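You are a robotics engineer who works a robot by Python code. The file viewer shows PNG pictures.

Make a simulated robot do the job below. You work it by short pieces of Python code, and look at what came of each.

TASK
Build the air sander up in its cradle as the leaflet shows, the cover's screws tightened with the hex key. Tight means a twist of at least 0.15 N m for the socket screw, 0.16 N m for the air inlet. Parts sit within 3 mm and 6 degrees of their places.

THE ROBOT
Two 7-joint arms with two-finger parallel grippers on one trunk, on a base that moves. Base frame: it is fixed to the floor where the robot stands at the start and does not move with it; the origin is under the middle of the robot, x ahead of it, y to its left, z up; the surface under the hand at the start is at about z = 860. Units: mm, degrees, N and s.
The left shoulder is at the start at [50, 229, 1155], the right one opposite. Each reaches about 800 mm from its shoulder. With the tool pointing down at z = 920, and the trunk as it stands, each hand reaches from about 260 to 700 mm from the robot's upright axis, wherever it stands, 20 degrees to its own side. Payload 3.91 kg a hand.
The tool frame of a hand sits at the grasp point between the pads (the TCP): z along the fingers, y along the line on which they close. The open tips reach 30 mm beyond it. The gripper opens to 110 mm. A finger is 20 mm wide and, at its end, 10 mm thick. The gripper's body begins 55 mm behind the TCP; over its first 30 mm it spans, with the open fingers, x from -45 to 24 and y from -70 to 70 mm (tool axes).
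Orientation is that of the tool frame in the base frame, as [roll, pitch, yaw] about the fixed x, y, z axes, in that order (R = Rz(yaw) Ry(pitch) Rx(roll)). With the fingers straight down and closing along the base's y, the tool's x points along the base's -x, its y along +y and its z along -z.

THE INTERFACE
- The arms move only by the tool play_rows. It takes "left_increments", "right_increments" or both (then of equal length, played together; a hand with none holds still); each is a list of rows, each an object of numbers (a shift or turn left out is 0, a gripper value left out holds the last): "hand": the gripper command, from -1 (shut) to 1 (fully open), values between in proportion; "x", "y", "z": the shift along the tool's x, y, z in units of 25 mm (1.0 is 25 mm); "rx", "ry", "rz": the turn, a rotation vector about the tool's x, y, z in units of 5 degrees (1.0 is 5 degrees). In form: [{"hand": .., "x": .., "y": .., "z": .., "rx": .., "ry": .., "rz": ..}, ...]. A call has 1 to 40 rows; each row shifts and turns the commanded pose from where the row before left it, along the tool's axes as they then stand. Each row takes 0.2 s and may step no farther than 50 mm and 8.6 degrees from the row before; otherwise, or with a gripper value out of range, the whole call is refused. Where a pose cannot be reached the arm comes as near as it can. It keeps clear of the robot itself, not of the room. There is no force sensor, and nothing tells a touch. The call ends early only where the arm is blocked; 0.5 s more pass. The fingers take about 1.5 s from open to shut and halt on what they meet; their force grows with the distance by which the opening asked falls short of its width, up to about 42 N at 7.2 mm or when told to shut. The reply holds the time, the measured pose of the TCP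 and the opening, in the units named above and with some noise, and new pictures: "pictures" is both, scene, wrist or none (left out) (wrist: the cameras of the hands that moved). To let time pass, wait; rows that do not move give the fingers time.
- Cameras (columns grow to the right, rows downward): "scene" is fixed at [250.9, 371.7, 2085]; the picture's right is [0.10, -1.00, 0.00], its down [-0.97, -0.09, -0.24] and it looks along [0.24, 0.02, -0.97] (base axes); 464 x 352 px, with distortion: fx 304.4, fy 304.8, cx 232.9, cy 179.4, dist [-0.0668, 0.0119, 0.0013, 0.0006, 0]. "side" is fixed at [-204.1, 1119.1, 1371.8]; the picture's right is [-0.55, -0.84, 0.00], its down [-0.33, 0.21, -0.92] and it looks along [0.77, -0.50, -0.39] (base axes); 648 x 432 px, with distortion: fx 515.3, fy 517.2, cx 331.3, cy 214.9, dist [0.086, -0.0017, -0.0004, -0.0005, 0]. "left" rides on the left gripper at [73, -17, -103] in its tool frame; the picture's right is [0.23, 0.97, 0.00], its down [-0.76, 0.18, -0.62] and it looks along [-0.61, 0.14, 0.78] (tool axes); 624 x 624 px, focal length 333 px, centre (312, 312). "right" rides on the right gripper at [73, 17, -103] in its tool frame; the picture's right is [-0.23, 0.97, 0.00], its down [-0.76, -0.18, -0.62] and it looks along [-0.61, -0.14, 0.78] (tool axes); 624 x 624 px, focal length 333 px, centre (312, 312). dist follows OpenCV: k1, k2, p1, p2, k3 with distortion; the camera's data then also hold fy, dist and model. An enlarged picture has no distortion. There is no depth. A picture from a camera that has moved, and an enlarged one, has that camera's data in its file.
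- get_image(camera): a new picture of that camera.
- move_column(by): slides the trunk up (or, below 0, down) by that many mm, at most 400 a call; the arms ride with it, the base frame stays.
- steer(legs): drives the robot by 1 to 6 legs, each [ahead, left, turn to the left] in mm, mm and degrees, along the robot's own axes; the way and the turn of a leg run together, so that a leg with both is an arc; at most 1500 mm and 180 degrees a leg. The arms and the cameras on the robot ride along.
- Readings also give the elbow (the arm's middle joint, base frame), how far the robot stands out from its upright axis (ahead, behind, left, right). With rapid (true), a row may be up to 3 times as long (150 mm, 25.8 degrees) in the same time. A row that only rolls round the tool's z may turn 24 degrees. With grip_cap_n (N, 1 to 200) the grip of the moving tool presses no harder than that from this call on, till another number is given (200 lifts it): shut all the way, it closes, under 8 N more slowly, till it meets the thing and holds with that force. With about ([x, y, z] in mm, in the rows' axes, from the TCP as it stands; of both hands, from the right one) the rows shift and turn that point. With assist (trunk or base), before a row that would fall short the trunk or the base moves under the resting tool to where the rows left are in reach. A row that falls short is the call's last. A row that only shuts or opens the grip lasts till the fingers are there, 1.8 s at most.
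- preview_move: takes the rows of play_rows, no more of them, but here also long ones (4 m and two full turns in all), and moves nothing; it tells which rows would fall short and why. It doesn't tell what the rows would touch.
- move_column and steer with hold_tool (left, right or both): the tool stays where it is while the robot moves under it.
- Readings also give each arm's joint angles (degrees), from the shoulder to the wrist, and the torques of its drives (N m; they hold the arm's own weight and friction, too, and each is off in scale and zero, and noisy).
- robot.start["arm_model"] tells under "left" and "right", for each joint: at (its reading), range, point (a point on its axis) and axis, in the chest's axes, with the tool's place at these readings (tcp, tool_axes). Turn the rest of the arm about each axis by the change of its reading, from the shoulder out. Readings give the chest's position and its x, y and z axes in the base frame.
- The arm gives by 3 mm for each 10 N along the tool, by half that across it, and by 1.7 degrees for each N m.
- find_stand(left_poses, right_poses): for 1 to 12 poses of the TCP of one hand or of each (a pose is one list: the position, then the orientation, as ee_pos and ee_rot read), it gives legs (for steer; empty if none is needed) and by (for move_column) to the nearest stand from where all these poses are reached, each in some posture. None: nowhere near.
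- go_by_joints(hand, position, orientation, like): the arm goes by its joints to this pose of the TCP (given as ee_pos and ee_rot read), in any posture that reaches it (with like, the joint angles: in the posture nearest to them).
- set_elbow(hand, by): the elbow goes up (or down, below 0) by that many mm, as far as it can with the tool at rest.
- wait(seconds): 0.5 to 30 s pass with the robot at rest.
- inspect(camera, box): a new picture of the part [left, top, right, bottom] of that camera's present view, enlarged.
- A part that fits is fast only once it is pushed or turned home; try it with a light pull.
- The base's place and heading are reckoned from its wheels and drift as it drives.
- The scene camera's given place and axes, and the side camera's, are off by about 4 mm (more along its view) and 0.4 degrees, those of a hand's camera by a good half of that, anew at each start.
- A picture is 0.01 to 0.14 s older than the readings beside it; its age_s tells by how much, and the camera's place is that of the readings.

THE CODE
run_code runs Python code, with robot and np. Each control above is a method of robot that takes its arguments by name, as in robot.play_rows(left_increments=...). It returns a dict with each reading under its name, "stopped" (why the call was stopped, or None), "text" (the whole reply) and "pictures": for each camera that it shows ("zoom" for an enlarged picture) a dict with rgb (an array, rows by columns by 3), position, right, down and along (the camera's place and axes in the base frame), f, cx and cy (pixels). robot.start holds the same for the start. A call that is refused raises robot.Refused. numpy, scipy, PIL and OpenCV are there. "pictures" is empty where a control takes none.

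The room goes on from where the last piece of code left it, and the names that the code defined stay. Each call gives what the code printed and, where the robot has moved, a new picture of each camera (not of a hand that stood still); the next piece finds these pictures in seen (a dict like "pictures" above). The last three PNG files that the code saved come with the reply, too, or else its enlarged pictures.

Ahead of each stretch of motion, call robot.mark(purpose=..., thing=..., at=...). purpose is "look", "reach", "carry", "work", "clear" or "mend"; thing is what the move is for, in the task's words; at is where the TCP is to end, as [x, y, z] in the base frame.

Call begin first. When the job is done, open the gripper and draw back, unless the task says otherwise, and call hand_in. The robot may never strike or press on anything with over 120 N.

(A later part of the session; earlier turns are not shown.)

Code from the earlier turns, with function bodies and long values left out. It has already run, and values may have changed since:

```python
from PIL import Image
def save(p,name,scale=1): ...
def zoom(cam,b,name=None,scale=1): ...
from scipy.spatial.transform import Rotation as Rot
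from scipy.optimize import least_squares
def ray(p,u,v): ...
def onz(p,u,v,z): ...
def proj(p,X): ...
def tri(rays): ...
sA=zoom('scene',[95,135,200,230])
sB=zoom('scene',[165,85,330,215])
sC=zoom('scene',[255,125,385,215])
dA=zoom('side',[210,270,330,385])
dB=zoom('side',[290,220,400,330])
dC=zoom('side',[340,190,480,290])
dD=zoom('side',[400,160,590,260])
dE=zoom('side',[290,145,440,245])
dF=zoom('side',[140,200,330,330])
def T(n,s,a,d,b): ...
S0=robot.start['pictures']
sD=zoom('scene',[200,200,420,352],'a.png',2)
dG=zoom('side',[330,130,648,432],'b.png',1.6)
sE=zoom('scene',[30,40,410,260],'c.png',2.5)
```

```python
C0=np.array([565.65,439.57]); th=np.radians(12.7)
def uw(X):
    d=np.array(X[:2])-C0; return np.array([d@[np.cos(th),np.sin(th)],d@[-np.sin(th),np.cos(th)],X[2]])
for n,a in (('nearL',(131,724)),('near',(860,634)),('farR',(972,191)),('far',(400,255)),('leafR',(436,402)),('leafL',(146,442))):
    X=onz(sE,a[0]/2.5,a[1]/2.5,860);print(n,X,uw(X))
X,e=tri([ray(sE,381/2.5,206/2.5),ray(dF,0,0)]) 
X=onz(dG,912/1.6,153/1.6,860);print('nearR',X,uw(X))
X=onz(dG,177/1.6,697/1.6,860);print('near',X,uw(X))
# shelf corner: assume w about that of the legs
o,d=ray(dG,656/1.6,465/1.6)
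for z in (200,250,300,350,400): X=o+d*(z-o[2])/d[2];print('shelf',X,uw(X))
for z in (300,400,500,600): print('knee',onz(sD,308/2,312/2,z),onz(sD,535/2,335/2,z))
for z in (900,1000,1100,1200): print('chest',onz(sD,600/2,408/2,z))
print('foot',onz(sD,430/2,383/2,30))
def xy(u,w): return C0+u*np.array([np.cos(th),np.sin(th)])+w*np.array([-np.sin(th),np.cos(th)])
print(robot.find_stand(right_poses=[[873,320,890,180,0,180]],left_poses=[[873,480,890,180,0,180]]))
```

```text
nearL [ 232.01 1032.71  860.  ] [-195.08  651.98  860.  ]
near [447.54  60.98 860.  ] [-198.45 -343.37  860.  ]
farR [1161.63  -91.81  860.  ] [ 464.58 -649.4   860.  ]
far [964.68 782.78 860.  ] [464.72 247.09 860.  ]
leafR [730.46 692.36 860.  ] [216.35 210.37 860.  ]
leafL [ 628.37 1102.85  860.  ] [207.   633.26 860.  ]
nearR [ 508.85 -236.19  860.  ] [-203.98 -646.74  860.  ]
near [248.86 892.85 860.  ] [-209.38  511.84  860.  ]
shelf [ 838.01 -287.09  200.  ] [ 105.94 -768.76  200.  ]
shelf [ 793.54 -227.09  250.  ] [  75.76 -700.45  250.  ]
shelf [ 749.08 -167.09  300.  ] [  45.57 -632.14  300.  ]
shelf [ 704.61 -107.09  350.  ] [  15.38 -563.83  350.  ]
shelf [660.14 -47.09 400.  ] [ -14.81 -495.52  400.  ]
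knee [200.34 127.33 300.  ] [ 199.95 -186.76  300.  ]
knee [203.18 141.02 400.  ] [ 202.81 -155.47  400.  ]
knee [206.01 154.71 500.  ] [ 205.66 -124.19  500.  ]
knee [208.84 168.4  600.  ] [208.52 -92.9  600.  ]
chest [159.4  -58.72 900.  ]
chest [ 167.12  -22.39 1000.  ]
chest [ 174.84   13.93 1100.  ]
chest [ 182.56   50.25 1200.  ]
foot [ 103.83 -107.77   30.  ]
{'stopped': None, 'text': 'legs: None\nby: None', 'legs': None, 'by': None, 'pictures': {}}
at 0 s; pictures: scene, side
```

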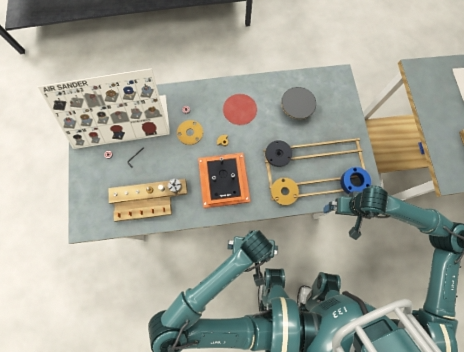

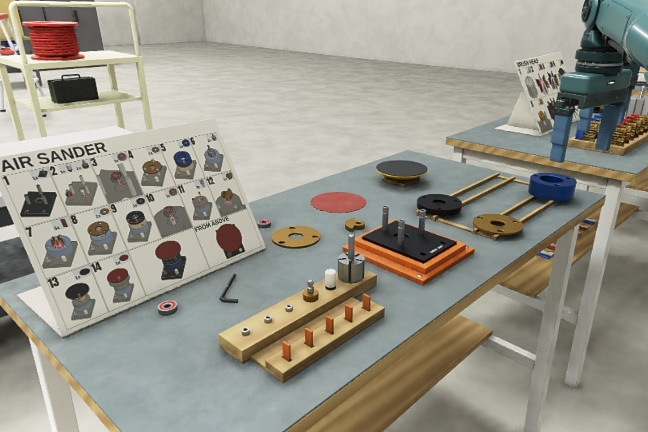

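```python
np.set_printoptions(precision=3,suppress=True,linewidth=150)
for i in range(4):
    r=robot.get_image(camera='left')
    print({k:v for k,v in r.items() if k not in('pictures',)})
    print({k:v for k,v in r['pictures']['left'].items() if k!='rgb'})
r=robot.inspect(camera='left',box=[270,260,430,420])
print(r['text'])
print({k:v for k,v in r['pictures']['zoom'].items() if k!='rgb'})
save(r['pictures']['zoom'],'a.png',1.5)
zoom('left',[100,180,260,340],'b.png',1.5)
zoom('left',[390,240,550,400],'c.png',1.5)
```

```text
{'stopped': None, 'text': 'taken', 'taken': ''}
{'position': array([ 200. ,  296.3, 1254.4]), 'right': array([-0.228,  0.974, -0.   ]), 'down': array([0.761, 0.178, 0.623]), 'along': array([ 0.607,  0.142, -0.782]), 'f': 333.1, 'cx': 312.0, 'cy': 312.0, 'age_s': 0.033}
{'stopped': None, 'text': 'taken', 'taken': ''}
{'position': array([ 200. ,  296.3, 1254.4]), 'right': array([-0.228,  0.974, -0.   ]), 'down': array([0.761, 0.178, 0.623]), 'along': array([ 0.607,  0.142, -0.782]), 'f': 333.1, 'cx': 312.0, 'cy': 312.0, 'age_s': 0.033}
{'stopped': None, 'text': 'taken', 'taken': ''}
{'position': array([ 200. ,  296.3, 1254.4]), 'right': array([-0.228,  0.974, -0.   ]), 'down': array([0.761, 0.178, 0.623]), 'along': array([ 0.607,  0.142, -0.782]), 'f': 333.1, 'cx': 312.0, 'cy': 312.0, 'age_s': 0.033}
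{'stopped': None, 'text': 'taken', 'taken': ''}
{'position': array([ 200. ,  296.3, 1254.4]), 'right': array([-0.228,  0.974, -0.   ]), 'down': array([0.761, 0.178, 0.623]), 'along': array([ 0.607,  0.142, -0.782]), 'f': 333.1, 'cx': 312.0, 'cy': 312.0, 'age_s': 0.033}
3.90 times; it has an f, cx and cy of its own
{'position': array([ 200. ,  296.3, 1254.4]), 'right': array([-0.228,  0.974, -0.   ]), 'down': array([0.761, 0.178, 0.623]), 'along': array([ 0.607,  0.142, -0.782]), 'f': 1299.1, 'cx': 163.8, 'cy': 202.8, 'age_s': 0.033}
at 0 s; pictures: a.png, b.png, c.png
```

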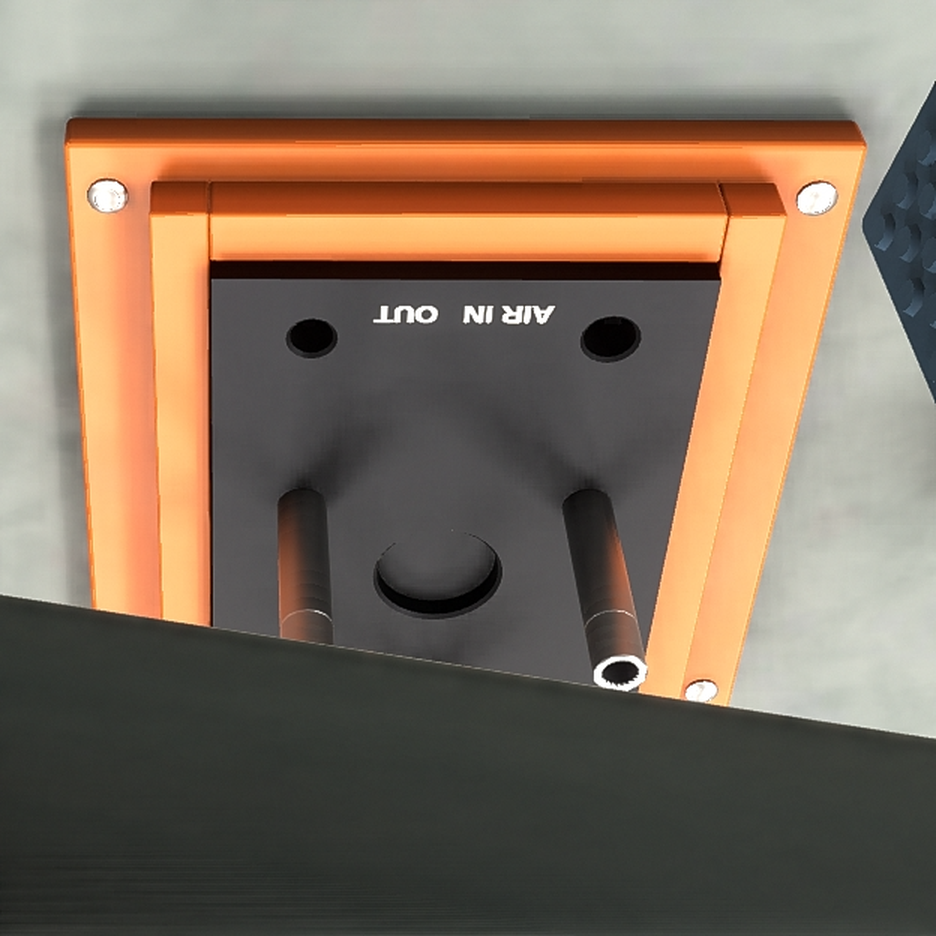

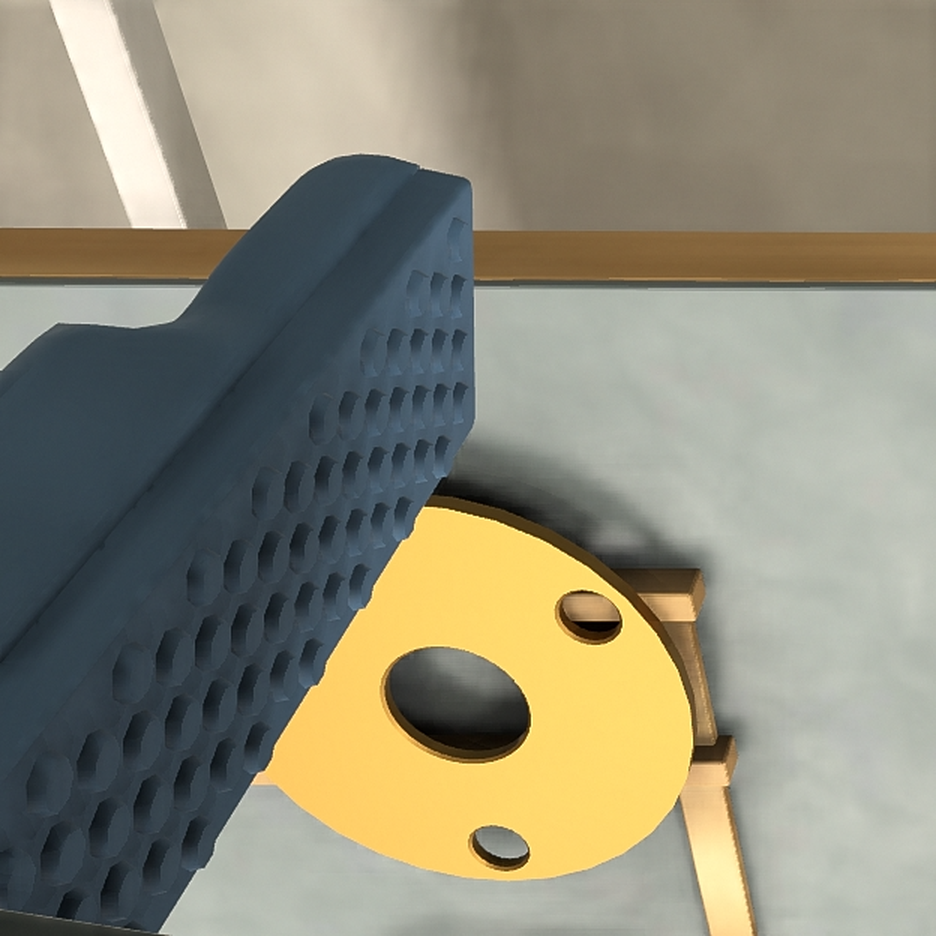

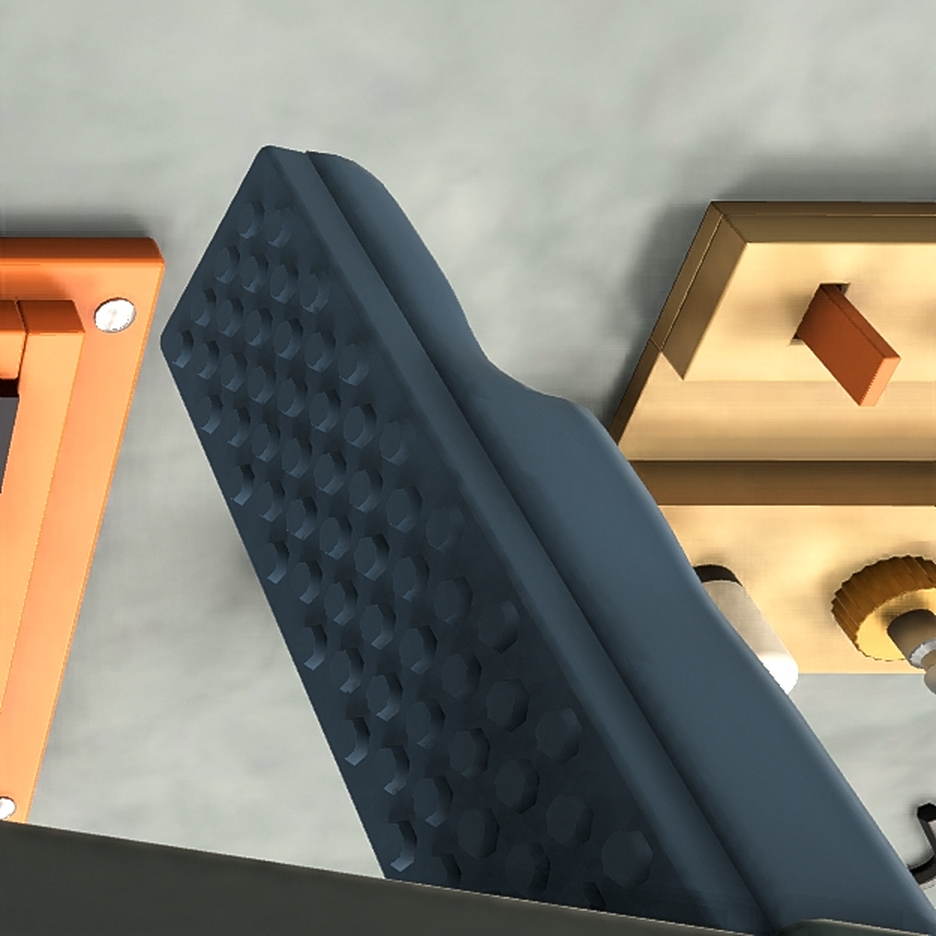

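```python
def RM(e): return Rot.from_euler('xyz',e,degrees=True).as_matrix()
st=robot.start
def tooled(p,pos,rot):
    R=RM(rot); q=dict(p)
    q['position']=R.T@(np.array(p['position'])-pos)
    for k in('right','down','along'): q[k]=R.T@np.array(p[k])
    return q
lb=zoom('left',[100,180,260,340]); lc=zoom('left',[390,240,550,400])
for p,pts,y in ((lb,[(470,180),(474,425),(165,930)],-55),(lc,[(266,146),(160,345),(388,878),(740,930)],55)):
    q=tooled(p,np.array(st['left_ee_pos']),st['left_ee_rot'])
    print({k:v for k,v in q.items() if k!='rgb'})
    for u,v in pts:
        o,d=ray(q,u/1.5,v/1.5); print(o+d*(y-o[1])/d[1])
ra=zoom('right',[80,250,240,410],'a.png',1.5); rb=zoom('right',[410,195,570,355],'b.png',1.5)
print({k:v for k,v in tooled(ra,np.array(st['right_ee_pos']),st['right_ee_rot']).items() if k!='rgb'})
zoom('side',[520,0,648,170],'c.png',1.6)
```

```text
{'position': array([  73.177,  -16.8  , -101.472]), 'right': array([0.227, 0.974, 0.   ]), 'down': array([-0.76 ,  0.178, -0.625]), 'along': array([-0.608,  0.142,  0.781]), 'f': 1299.1, 'cx': 826.8, 'cy': 514.8, 'age_s': 0.033}
[ 13.158 -55.     23.212]
[ -5.517 -55.     23.359]
[ -6.528 -55.    -28.318]
{'position': array([  73.177,  -16.8  , -101.472]), 'right': array([0.227, 0.974, 0.   ]), 'down': array([-0.76 ,  0.178, -0.625]), 'along': array([-0.608,  0.142,  0.781]), 'f': 1299.1, 'cx': -304.2, 'cy': 280.8, 'age_s': 0.033}
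[10.512 55.    29.277]
[-9.019 55.    29.204]
[ -8.451  55.    -26.167]
[ 12.213  55.    -44.991]
{'position': array([  73.919,   15.219, -103.956]), 'right': array([-0.227,  0.974, -0.   ]), 'down': array([-0.763, -0.178, -0.621]), 'along': array([-0.605, -0.141,  0.784]), 'f': 1299.1, 'cx': 904.8, 'cy': 241.8, 'age_s': 0.023}
at 0 s; pictures: a.png, b.png, c.png
```

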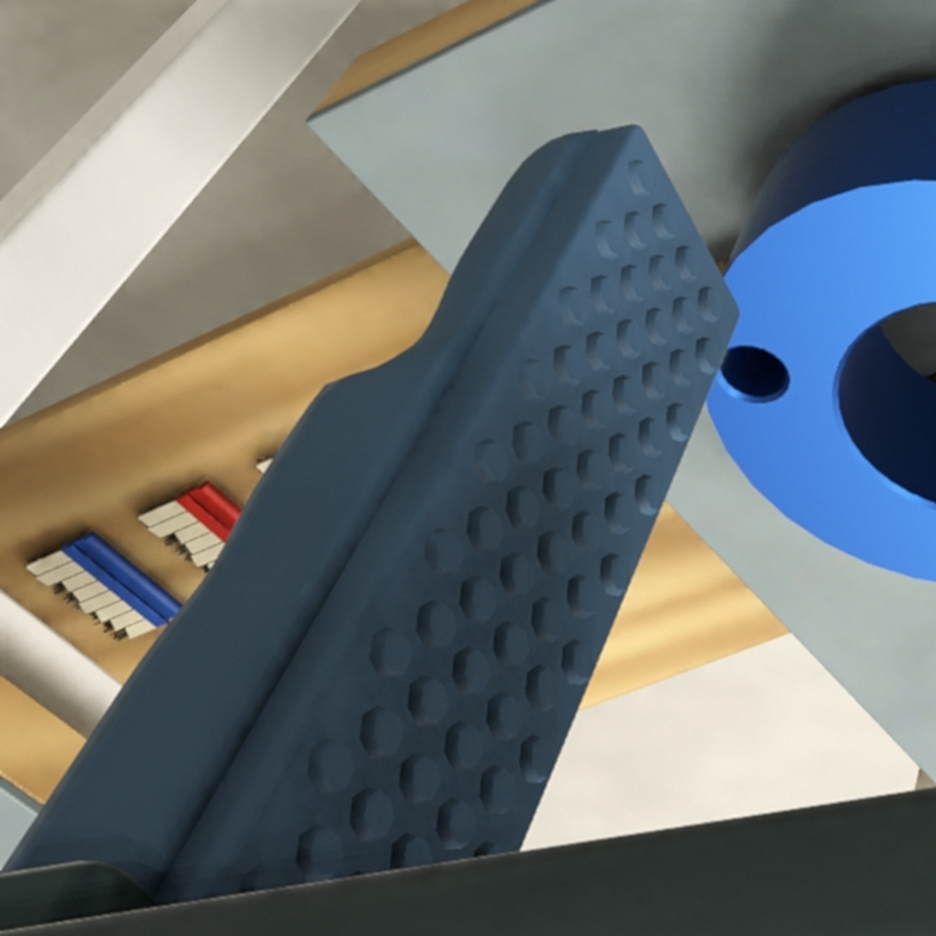

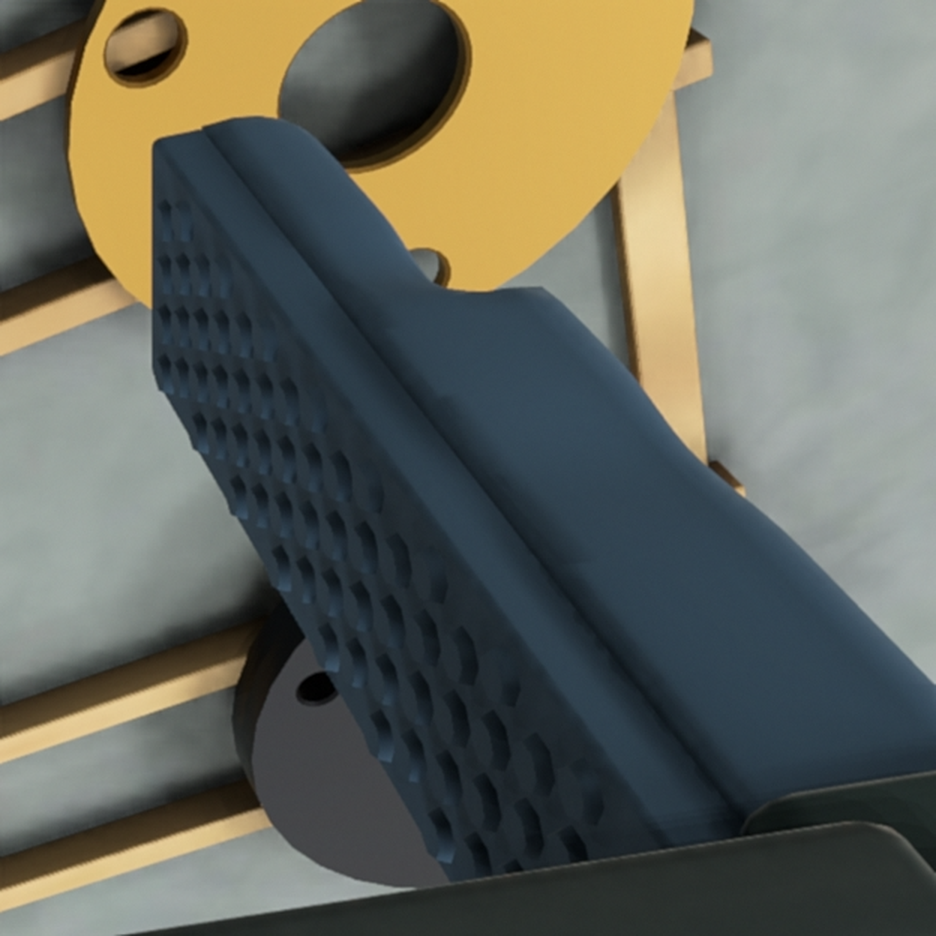

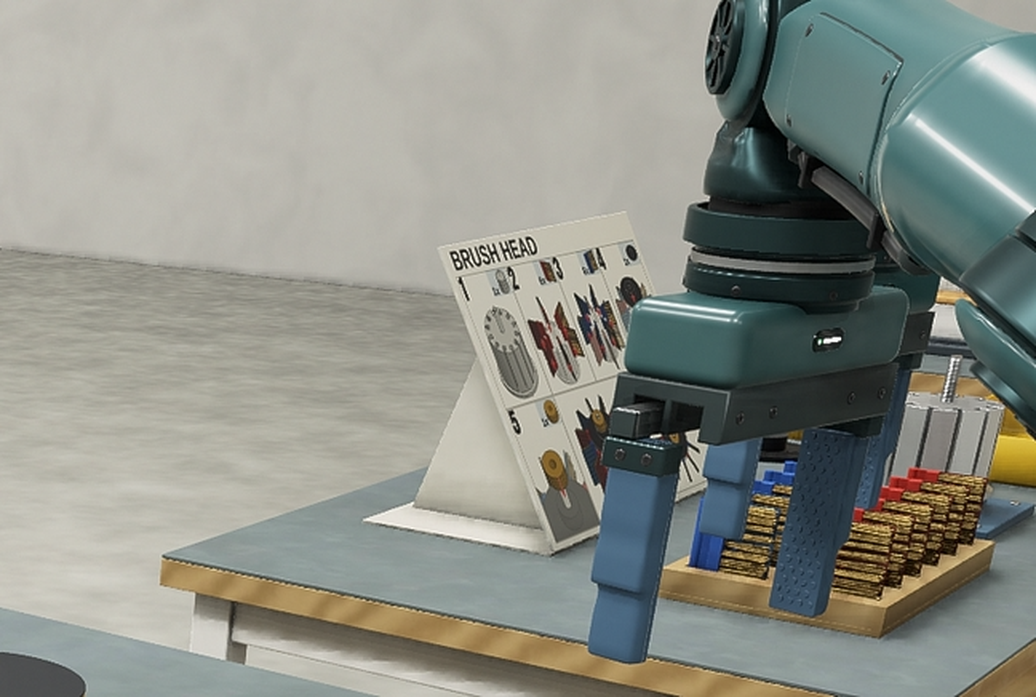

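```python
from scipy.ndimage import map_coordinates, gaussian_filter
from PIL import ImageDraw
def basis(n):
    n=np.array(n,float);n/=np.linalg.norm(n)
    a=np.array([1.,0,0]) if abs(n[0])<0.9 else np.array([0,1.,0])
    e1=a-n*(a@n);e1/=np.linalg.norm(e1);return e1,np.cross(n,e1),n
def circ(c,r,n=(0,0,1),ang=None):
    if ang is None: ang=np.arange(0,360,3.)
    e1,e2,_=basis(n);t=np.radians(ang)
    return np.array(c,float)+r*(np.cos(t)[:,None]*e1+np.sin(t)[:,None]*e2)
def smooth(p,s=0.8):
    k='_sm%g'%s
    if k not in p: p[k]=np.stack([gaussian_filter(p['rgb'][...,i].astype(np.float32),s) for i in range(3)],-1)
    return p[k]
def edge_search(p,P,N,win,pol=0,minq=3):
    im=smooth(p);H,W=im.shape[:2]
    s=np.arange(-win,win+.01,0.25)
    X=P[:,None,:]+s[None,:,None]*N[:,None,:]
    ok=(X[...,0]>1).all(1)&(X[...,0]<W-2).all(1)&(X[...,1]>1).all(1)&(X[...,1]<H-2).all(1)
    V=np.stack([map_coordinates(im[...,i],[X[...,1]-.5,X[...,0]-.5],order=1,mode='nearest') for i in range(3)],-1)
    G=(V[:,4:]-V[:,:-4]);sc=s[2:-2]
    g=np.linalg.norm(G,axis=-1) if pol==0 else np.maximum(pol*G.sum(-1),0)/1.73
    j=g.argmax(1);q=g.max(1)
    off=np.zeros(len(P))
    for i in range(len(P)):
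        a=max(0,j[i]-4);b=min(len(sc),j[i]+5);w=np.maximum(g[i,a:b]-0.6*q[i],0)+1e-9
        off[i]=(w*sc[a:b]).sum()/w.sum()
    ok&=(q>minq)&(j>0)&(j<len(sc)-1)
    return P+off[:,None]*N,ok
def circ_edges(p,c,r,n,win,ang=None,pol=0,minq=3):
    if ang is None: ang=np.arange(0,360,3.)
    P=proj(p,circ(c,r,n,ang));Tn=proj(p,circ(c,r,n,ang+.5))-P
    N=np.stack([Tn[:,1],-Tn[:,0]],1);N/=np.linalg.norm(N,axis=1)[:,None]
    N*=np.sign(((P-proj(p,c))*N).sum(1))[:,None]
    E,ok=edge_search(p,P,N,win,pol,minq);return E[ok]
def rays(p,E):
    return np.array(p['along'])+np.outer((E[:,0]-p['cx'])/p['f'],p['right'])+np.outer((E[:,1]-p['cy'])/p['f'],p['down'])
def circ_res(p,E,c,r,n):
    # residual in px
    n=np.array(n,float);n=n/np.linalg.norm(n);o=np.array(p['position']);D=rays(p,E)
    t=((c-o)@n)/(D@n);X=o+D*t[:,None];d=X-c;L=np.linalg.norm(d,axis=1);U=d/L[:,None]
    Q=c+U*r;P=proj(p,Q);Tn=proj(p,Q+0.01*np.cross(n,U))-P
    N=np.stack([Tn[:,1],-Tn[:,0]],1);N/=np.linalg.norm(N,axis=1)[:,None]
    return ((E-P)*N).sum(1)
def fitc(ps,c,r,free='xyr',n=(0,0,1),wins=(8,4,2.5),ang=None,pol=0,minq=3,verbose=True,name=''):
    if isinstance(ps,dict): ps=[ps]
    v=np.array([*c,r],float);idx=['xyzr'.index(k) for k in free]
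    angs=ang if isinstance(ang,list) else [ang]*len(ps)
    for w in wins:
        Es=[circ_edges(p,v[:3],v[3],n,w,a,pol,minq) for p,a in zip(ps,angs)]
        def f(x):
            u=v.copy();u[idx]=x
            return np.concatenate([circ_res(p,E,u[:3],u[3],n) for p,E in zip(ps,Es) if len(E)])
        s=least_squares(f,v[idx],loss='cauchy',f_scale=max(0.4,w/6));v[idx]=s.x
    res=f(v[idx])
    if verbose: print(name,'c',v[:3].round(2),'dia %.2f'%(2*v[3]),'n',len(res),'med %.2f'%np.median(abs(res)),'in %.2f'%np.mean(abs(res)<0.8))
    for p,E in zip(ps,Es): p.setdefault('ov',[]).append((proj(p,circ(v[:3],v[3],n)),E))
    return v[:3],v[3],Es
def show(p,name,scale=1.5,gain=1,gamma=1,extra=(),ov=True):
    a=p['rgb'].astype(float)/255
    a=np.clip((a*gain)**gamma,0,1)
    im=Image.fromarray((a*255).astype(np.uint8));im=im.resize((int(im.width*scale),int(im.height*scale)),Image.LANCZOS)
    d=ImageDraw.Draw(im)
    if ov:
      for P,E in p.get('ov',[]):
        for x,y in P*scale: d.point((x,y),fill=(0,255,0)); d.point((x+1,y),fill=(0,255,0))
    for X in extra:
        P=proj(p,np.atleast_2d(X))*scale
        if len(P)==1: x,y=P[0];d.line([x-5,y,x+5,y],fill=(255,0,255));d.line([x,y-5,x,y+5],fill=(255,0,255))
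        elif len(P)<12: d.line([tuple(q) for q in P],fill=(255,0,255))
        else:
            for x,y in P: d.point((x,y),fill=(255,0,255)); d.point((x+1,y),fill=(255,0,255))
    im.save(name)
FULL={'scene':(464,352),'side':(648,432),'left':(624,624),'right':(624,624)}
def fullproj(cam,p,X):
    X=np.asarray(X,float)-np.array(p['position']);w=X@np.array(p['along'])
    x=X@np.array(p['right'])/w;y=X@np.array(p['down'])/w
    if 'dist' in p:
        k=p['dist'];r2=x*x+y*y;s=1+k[0]*r2+k[1]*r2*r2;x,y=x*s,y*s
    return np.array([p['cx']+p['f']*x,p['cy']+p.get('fy',p['f'])*y])
def zat(cam,X,mag=6,p=None):
    if p is None: p=S0[cam] if cam in('scene','side') else robot.get_image(camera=cam)['pictures'][cam]
    u,v=fullproj(cam,p,X);W,H=FULL[cam];w,h=W/mag/2,H/mag/2
    u=np.clip(u,w,W-w);v=np.clip(v,h,H-h)
    return zoom(cam,[float(u-w),float(v-h),float(u+w),float(v+h)])
FX={}
for nm,X in dict(base=(545,435,915),brass1=(743,603,864),brass2=(520,183,877),cover=(677,219,887),blue=(588,-99,911),disc=(874,398,861),pad=(910,147,901),cw=(710,449,871),rack=(485,660,920),rack2=(420,810,890),key=(610,830,862),brg1=(845,633,869),brg2=(609,936,869)).items():
    FX[nm]=(zat('scene',X),zat('side',X))
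for nm in('brass1','brass2','blue'):
    show(FX[nm][0],nm+'.png',2)
```

```text
at 0 s; pictures: brass1.png, brass2.png, blue.png
```

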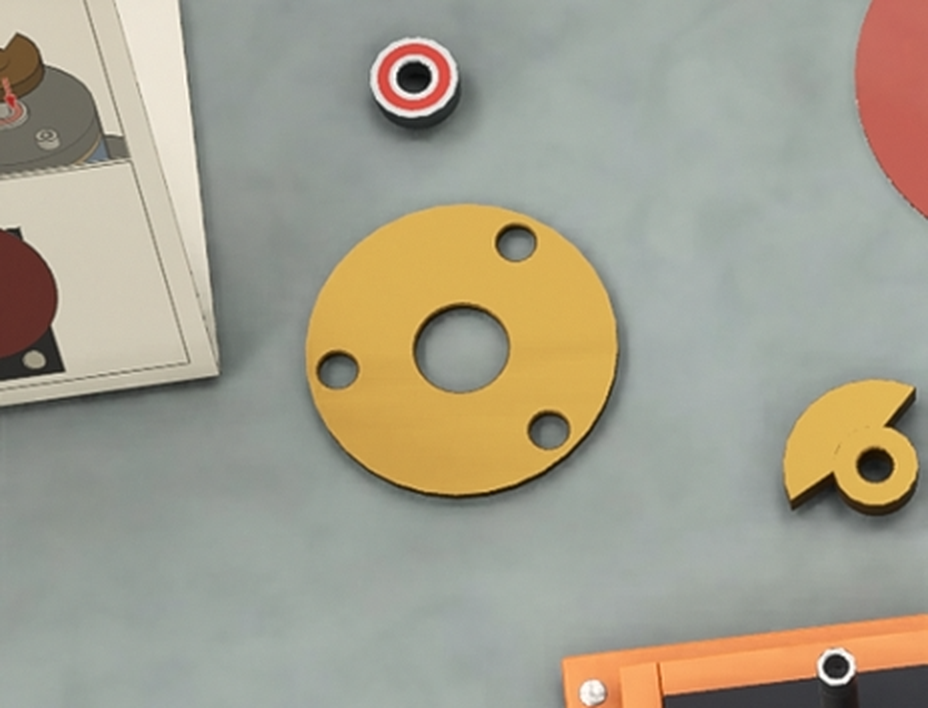

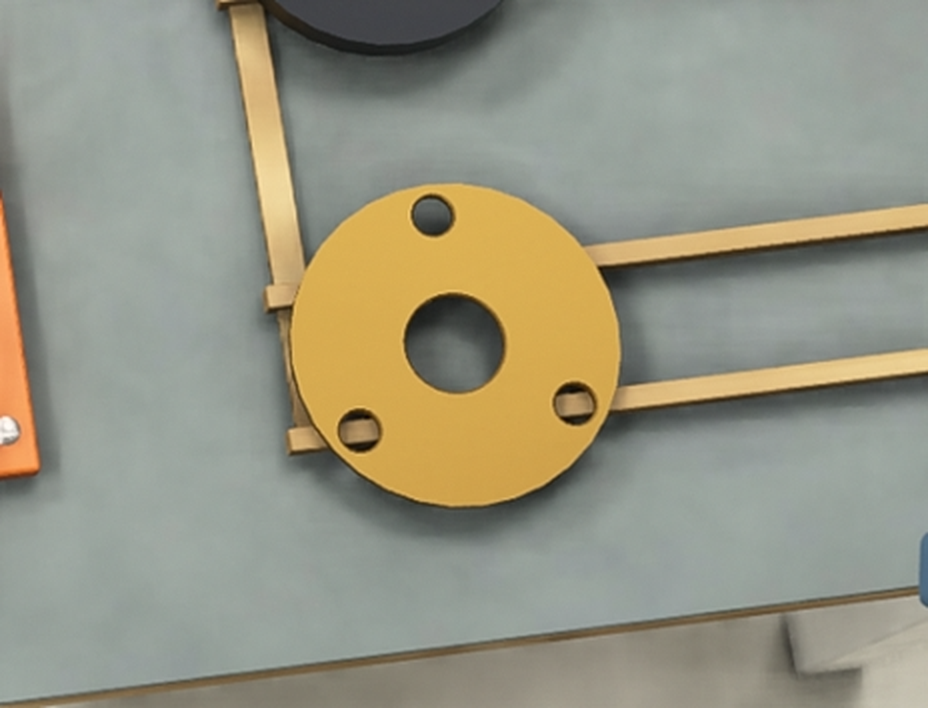

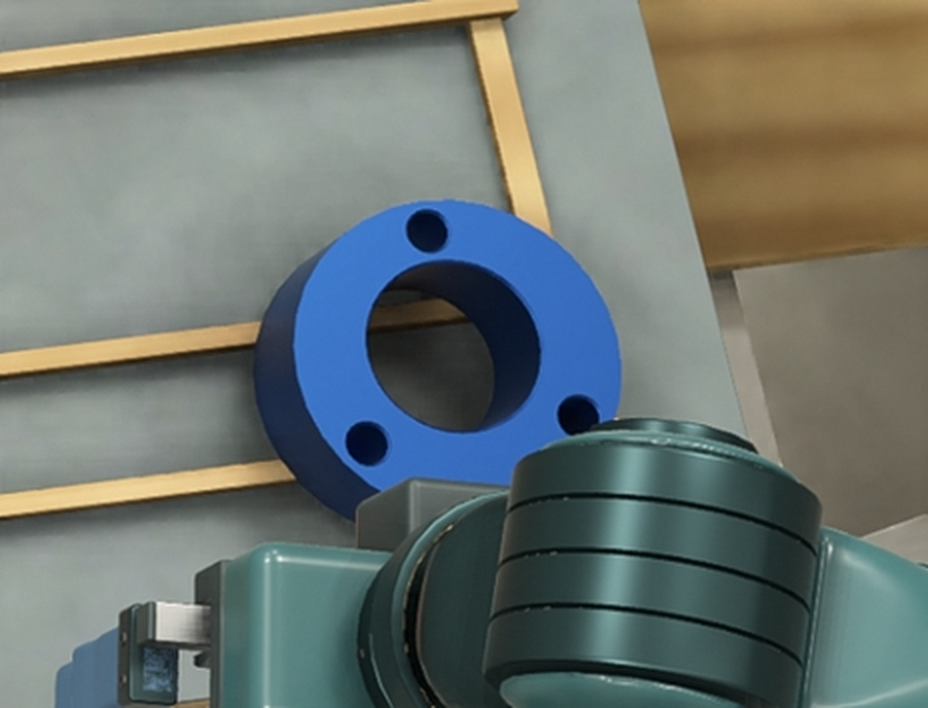

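```python
def fp(p,u,v,z,r,s=2,name='',**k):
    return fitc(p,onz(p,u/s,v/s,z),r,name=name,**k)[:2]
def holes(c,hs):
    for h in hs:
        d=h-c;print('   r %.2f ang %.2f'%(np.hypot(d[0],d[1]),np.degrees(np.arctan2(d[1],d[0]))-12.7))
G={}
p=FX['brass1'][0]
c,_=fp(p,462,349,864,56.5,name='b1 out',pol=-1);fp(p,462,348,864,17.5,name='b1 in',pol=1);hs=[fp(p,u,v,864,7.5,wins=(3,2),pol=1)[0] for u,v in((516,243),(338,370),(549,430))];holes(c,hs);G['brass1']=(c,hs)
p=FX['brass2'][0]
c,_=fp(p,455,344,876.5,56.5,name='b2 out',pol=-1);fp(p,455,343,876.5,17.5,name='b2 in',pol=1);hs=[fp(p,u,v,876.5,7.5,wins=(3,2),pol=1)[0] for u,v in((433,215),(360,430),(575,403))];holes(c,hs);G['brass2']=(c,hs)
p=FX['blue'][0]
c,_=fp(p,458,361,911.4,56.5,name='blue out',ang=np.arange(-100,150,3.));b,_=fp(p,453,346,911.4,29,name='bore');hs=[fp(p,u,v,911.4,7.5,wins=(3,2),pol=1)[0] for u,v in((427,231),(367,443),(579,416))];holes(c,hs+[b]);G['blue']=(c,hs,b)
p=FX['cover'][0]
c,_,_=fitc(p,onz(sB,632/2,372/2,887),56.5,name='cover',ang=np.arange(-120,90,3.));hs=[fitc(p,onz(sB,u/2,v/2,887),5,wins=(3,2))[0] for u,v in((623,317),(590,410),(685,399))];holes(c,hs);G['cover']=(c,hs)
fitc(p,c,16.5,name='cover pocket',wins=(3,2))
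p=FX['base'][0]
c,_,_=fitc(p,onz(sB,331/2,484/2,891.5),16.5,name='pocket',wins=(3,2));hs=[fitc(p,onz(sB,u/2,v/2,947.5),6,wins=(2.5,2),pol=-1)[0] for u,v in((321,405),(281,505),(384,492))];holes(c,hs)
io=[fitc(p,onz(sB,u/2,v/2,891.5),6.5,wins=(3,2),pol=1)[0] for u,v in((295,596),(392,584))];G['base']=(c,hs,io)
G['disc']=fitc(FX['disc'][0],onz(sB,422/2,136/2,861),75,name='disc')[0]
G['pad']=fitc(FX['pad'][0],onz(sB,742/2,98/2,901),75,name='pad',ang=np.arange(-140,70,3.))[0]
G['brg1']=fitc(FX['brg1'][0],onz(sB,129/2,137/2,869.5),16,name='brg1',pol=-1,wins=(3,2))[0]
G['brg2']=fitc(FX['brg2'][0],onz(sA,171/2,146/2,869.5),16,name='brg2',pol=-1,wins=(3,2))[0]
show(FX['base'][1],'a.png',1.8,gamma=0.6);show(FX['disc'][1],'b.png',1.8);show(FX['pad'][1],'c.png',1.8,gamma=0.7)
```

```text
b1 out c [746.7  605.74 864.  ] dia 112.53 n 120 med 0.12 in 1.00
b1 in c [746.31 605.59 864.  ] dia 35.33 n 120 med 0.06 in 1.00
 c [789.26 591.13 864.  ] dia 15.37 n 120 med 0.08 in 1.00
 c [733.7  649.09 864.  ] dia 15.40 n 120 med 0.08 in 1.00
 c [718.05 570.18 864.  ] dia 15.38 n 120 med 0.08 in 1.00
   r 44.99 ang -31.65
   r 45.25 ang 94.00
   r 45.66 ang -141.56
b2 out c [523.71 185.2  876.5 ] dia 112.02 n 120 med 0.11 in 1.00
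b2 in c [523.53 185.41 876.5 ] dia 34.85 n 120 med 0.09 in 1.00
 c [567.77 195.42 876.5 ] dia 15.06 n 120 med 0.05 in 1.00
 c [490.34 215.8  876.5 ] dia 15.02 n 120 med 0.14 in 1.00
 c [506.65 143.71 876.5 ] dia 15.04 n 120 med 0.16 in 1.00
   r 45.24 ang 0.36
   r 45.27 ang 124.78
   r 44.86 ang -125.05
blue out c [587.42 -98.18 911.4 ] dia 111.81 n 84 med 0.14 in 1.00
bore c [591.06 -96.6  911.4 ] dia 60.08 n 120 med 0.31 in 0.85
 c [631.4  -87.88 911.4 ] dia 14.68 n 120 med 0.35 in 0.93
 c [554.06 -67.27 911.4 ] dia 14.63 n 120 med 0.31 in 0.98
 c [ 570.76 -138.97  911.4 ] dia 13.91 n 113 med 0.26 in 0.86
   r 45.17 ang 0.48
   r 45.49 ang 124.49
   r 44.07 ang -124.92
   r 3.97 ang 10.81
cover c [680.38 220.65 887.  ] dia 112.08 n 70 med 0.10 in 0.97
 c [724.95 230.65 887.  ] dia 9.29 n 113 med 0.14 in 0.92
 c [646.79 251.13 887.  ] dia 10.33 n 120 med 0.05 in 1.00
 c [663.   179.06 887.  ] dia 10.19 n 120 med 0.05 in 1.00
   r 45.67 ang -0.06
   r 45.36 ang 125.08
   r 45.08 ang -125.38
cover pocket c [679.86 220.81 887.  ] dia 34.40 n 120 med 0.10 in 1.00
pocket c [568.28 442.31 891.5 ] dia 34.72 n 120 med 0.06 in 1.00
 c [612.39 452.13 947.5 ] dia 12.62 n 120 med 0.13 in 1.00
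 c [534.94 472.52 947.5 ] dia 12.74 n 120 med 0.09 in 1.00
 c [551.24 400.23 947.5 ] dia 12.76 n 120 med 0.08 in 1.00
   r 45.19 ang -0.15
   r 44.99 ang 125.12
   r 45.40 ang -124.74
 c [480.2  459.43 891.5 ] dia 14.51 n 120 med 0.06 in 1.00
 c [496.23 388.9  891.5 ] dia 12.20 n 120 med 0.04 in 1.00
disc c [876.93 400.43 861.  ] dia 151.46 n 120 med 0.21 in 1.00
pad c [914.62 149.21 901.  ] dia 150.86 n 70 med 0.12 in 0.89
brg1 c [848.66 635.93 869.5 ] dia 32.02 n 120 med 0.09 in 1.00
brg2 c [612.21 940.14 869.5 ] dia 32.01 n 120 med 0.09 in 1.00
at 0 s; pictures: a.png, b.png, c.png
```

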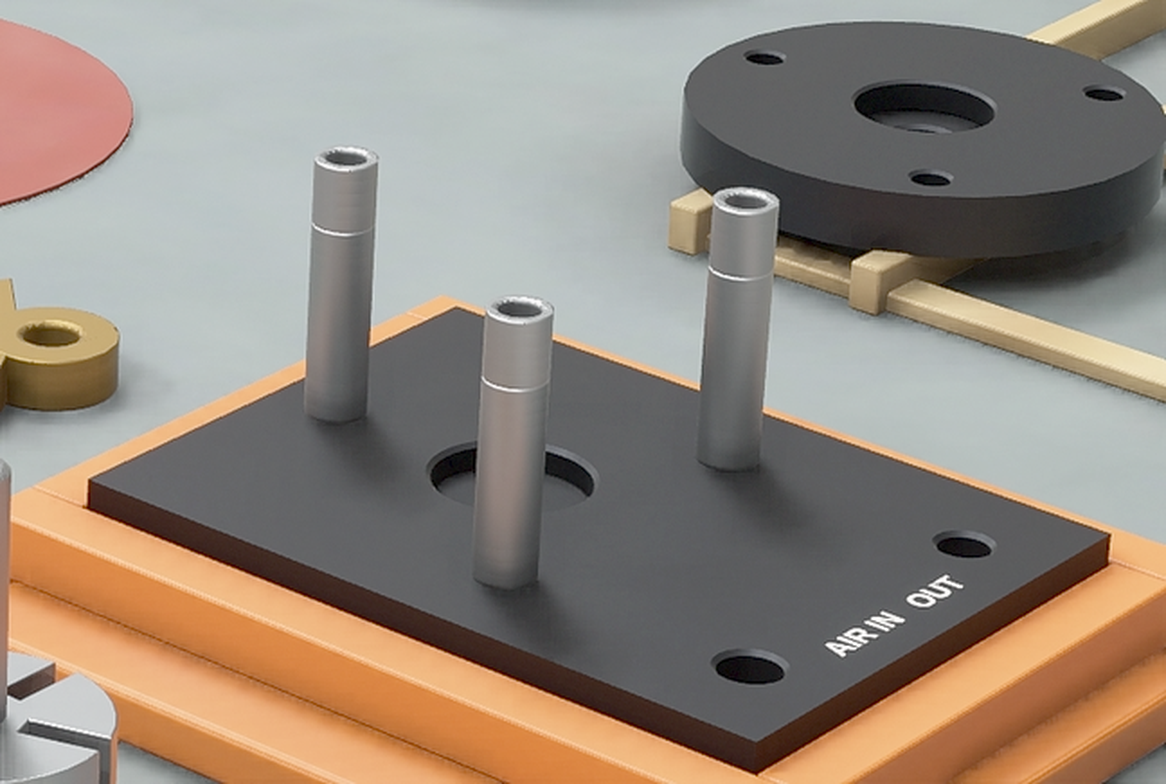

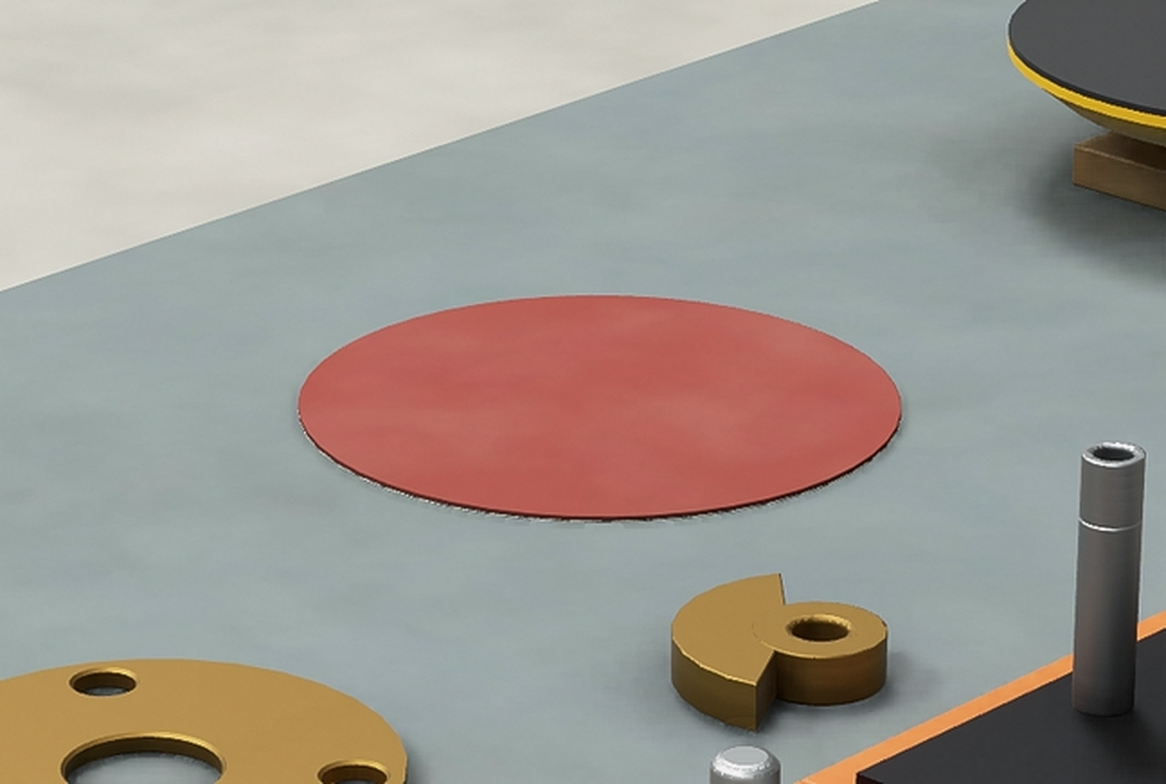

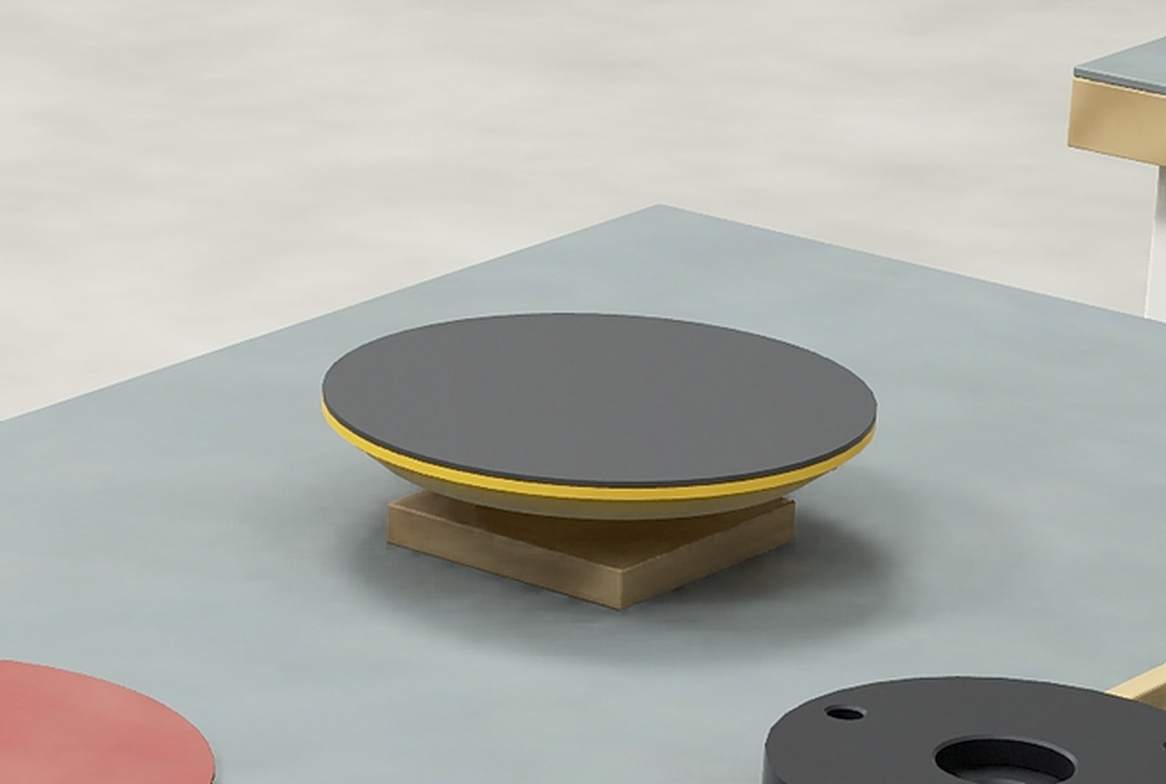

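```python
tgt=xy(-430,0);a=np.radians(12.7/2)
al=np.array([[np.cos(a),np.sin(a)],[-np.sin(a),np.cos(a)]])@tgt/(np.sin(a)/a)
print(tgt,al)
# keep first hand-camera views for calibration
H0={'left':[zat('left',X,4) for X in((520,430,900),(520,183,877),(420,780,890))],'right':[zat('right',X,4) for X in((588,-99,911),(520,183,877))]}
at=xy(-430+273,313)
robot.mark(purpose='reach',thing='air inlet',at=[float(at[0]),float(at[1]),1152.0])
r=robot.steer(legs=[[float(al[0]),float(al[1]),12.7]])
print(r['text'])
LAST=r
```

```text
[146.17  345.036] [183.811 327.422]
time: 3.5
left_ee_pos: [339.7, 713.6, 1150.1]
left_ee_rot: [-179.9, 0.0, -166.7]
left_width: 110.2
left_joint angles: [8.0, 114.6, 22.8, 128.0, -51.4, 97.0, -136.2]
left_joint torques: [3.79, 8.18, 4.18, -3.4, 0.09, 0.01, -0.08]
left_elbow: [76.6, 850.4, 1291.5]
right_ee_pos: [543.9, 460.1, 1129.7]
right_ee_rot: [180.0, 0.1, -166.7]
right_width: 110.1
right_joint angles: [99.7, 8.2, -71.6, 86.3, -81.1, 110.1, -98.7]
right_joint torques: [12.93, 0.3, 6.69, -0.7, -0.01, -0.04, -0.03]
right_elbow: [548.4, 178.2, 1213.0]
trunk travel left (down, up): [-375.0, 128.0]
robot x, y, heading: [145.4, 341.9, 13.3]
stands out: [461.0, 295.0, 581.0, 317.0]
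chest position: [143.8, 343.5, 1155.2]
chest axes: [[0.9733, 0.2296, 0.0002], [-0.2296, 0.9733, 0.0003], [-0.0001, -0.0003, 1.0]]
at 4 s; pictures: scene, right, left, side, 077_zoom.png, 079_zoom.png, 081_zoom.png
```

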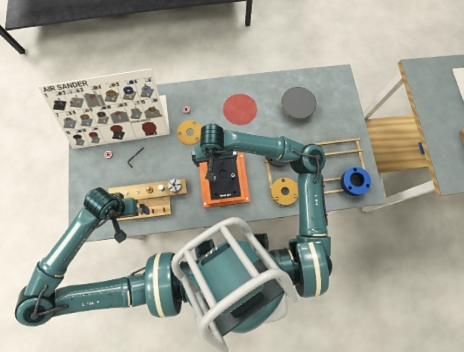

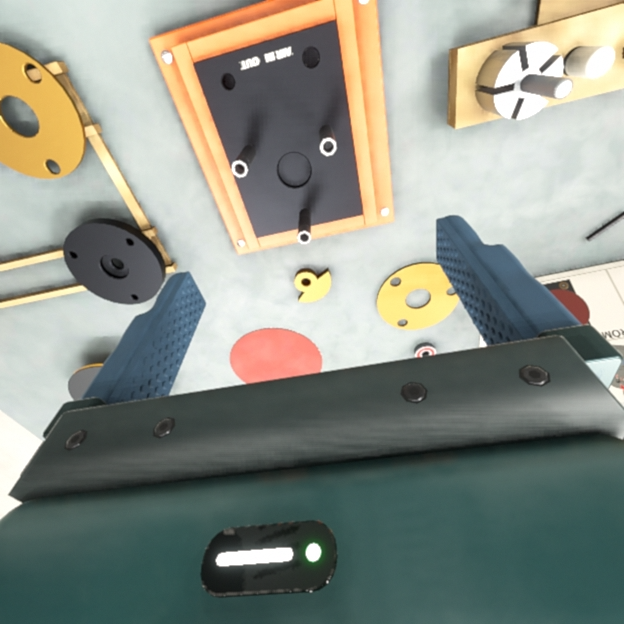

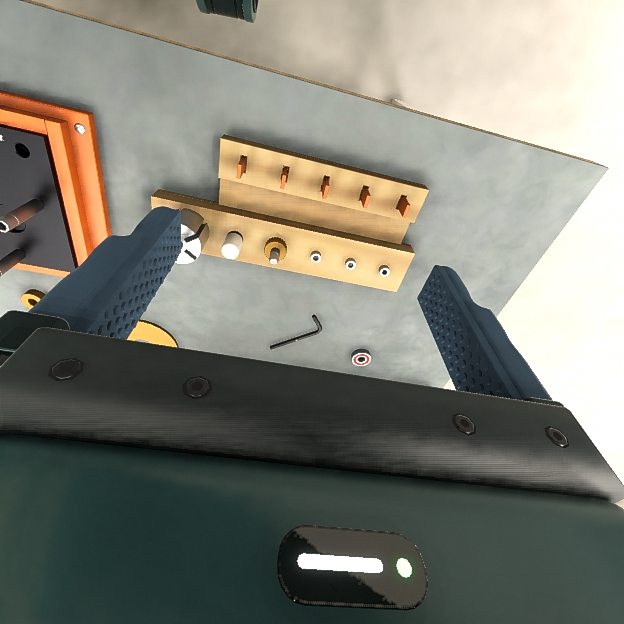

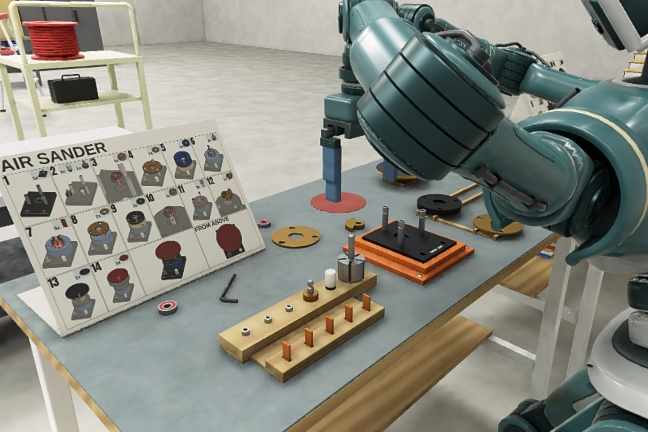

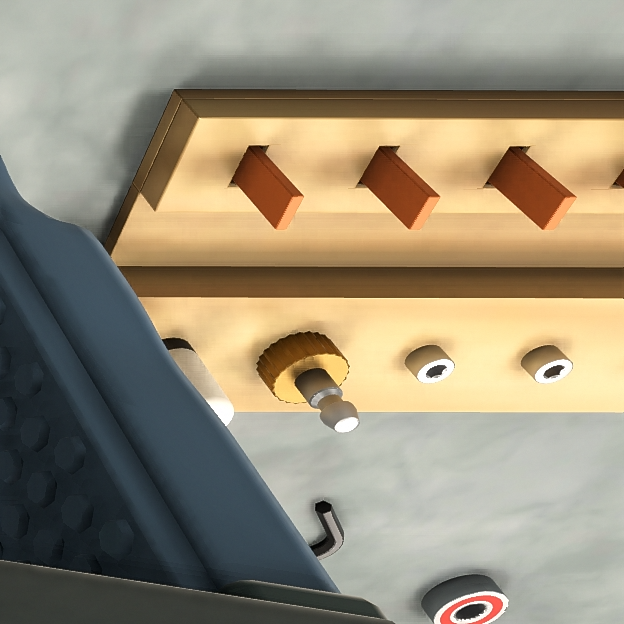

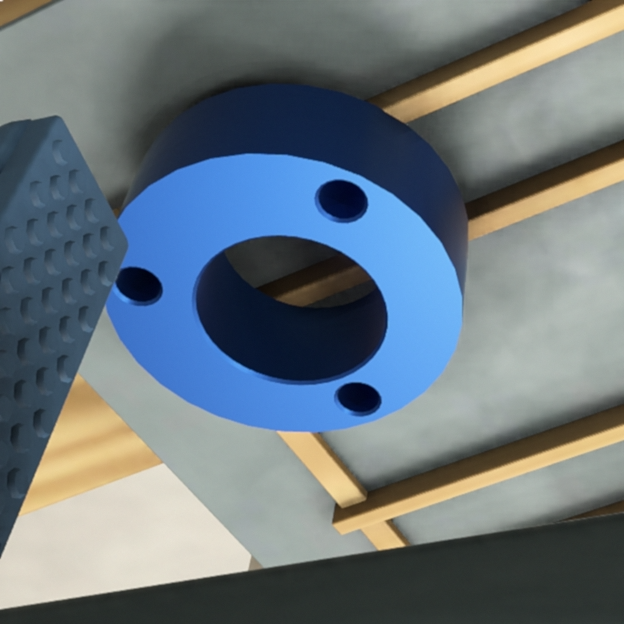

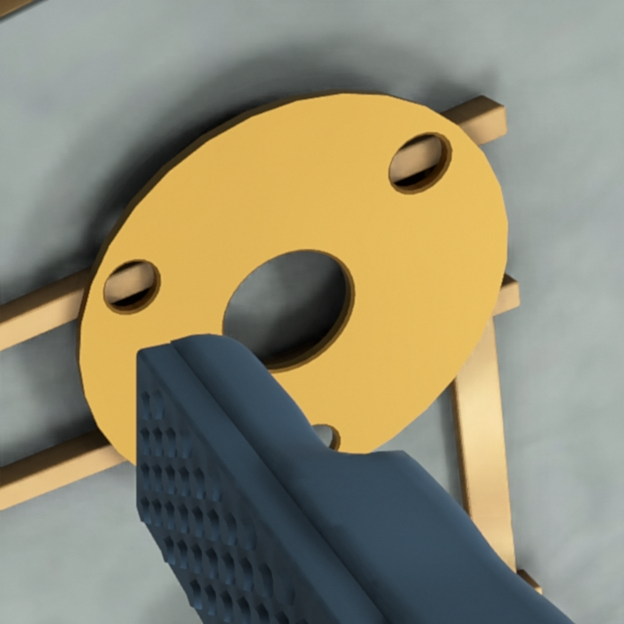

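```python
for h in('left','right'):
    p=robot.get_image(camera=h)['pictures'][h]
    print(h,{k:v for k,v in tooled(p,np.array(LAST[h+'_ee_pos']),LAST[h+'_ee_rot']).items() if k!='rgb'})
    print(np.array(p['right']).tolist(),np.array(p['down']).tolist())
H1={'left':[zoom('left',b) for b in([205,210,309,314],[295,215,399,319],[225,140,329,244],[320,150,424,254],[265,290,385,410],[0,110,130,240])],
    'right':[zoom('right',b) for b in([215,30,335,150],[225,130,345,250],[465,25,595,155],[370,250,480,360],[0,50,130,180],[60,205,175,320],[225,255,345,375])]}
show(H1['left'][0],'a.png',1.5);show(H1['right'][2],'b.png',1.5);show(H1['left'][4],'c.png',1.5)
```

```text
left {'position': array([  75.258,  -17.739, -103.969]), 'right': array([ 0.227,  0.974, -0.   ]), 'down': array([-0.761,  0.177, -0.624]), 'along': array([-0.607,  0.142,  0.782]), 'f': 333.1, 'cx': 312.0, 'cy': 312.0, 'age_s': 0.043}
[-0.4448, 0.8957, -0.0014] [0.6999, 0.3485, 0.6233]
right {'position': array([  72.829,   14.998, -102.827]), 'right': array([-0.229,  0.973, -0.001]), 'down': array([-0.762, -0.18 , -0.622]), 'along': array([-0.606, -0.142,  0.783]), 'f': 333.1, 'cx': 312.0, 'cy': 312.0, 'age_s': 0.032}
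[-0.0012, 1.0, 0.0013] [0.7819, 0.0001, 0.6234]
at 4 s; pictures: a.png, b.png, c.png
```

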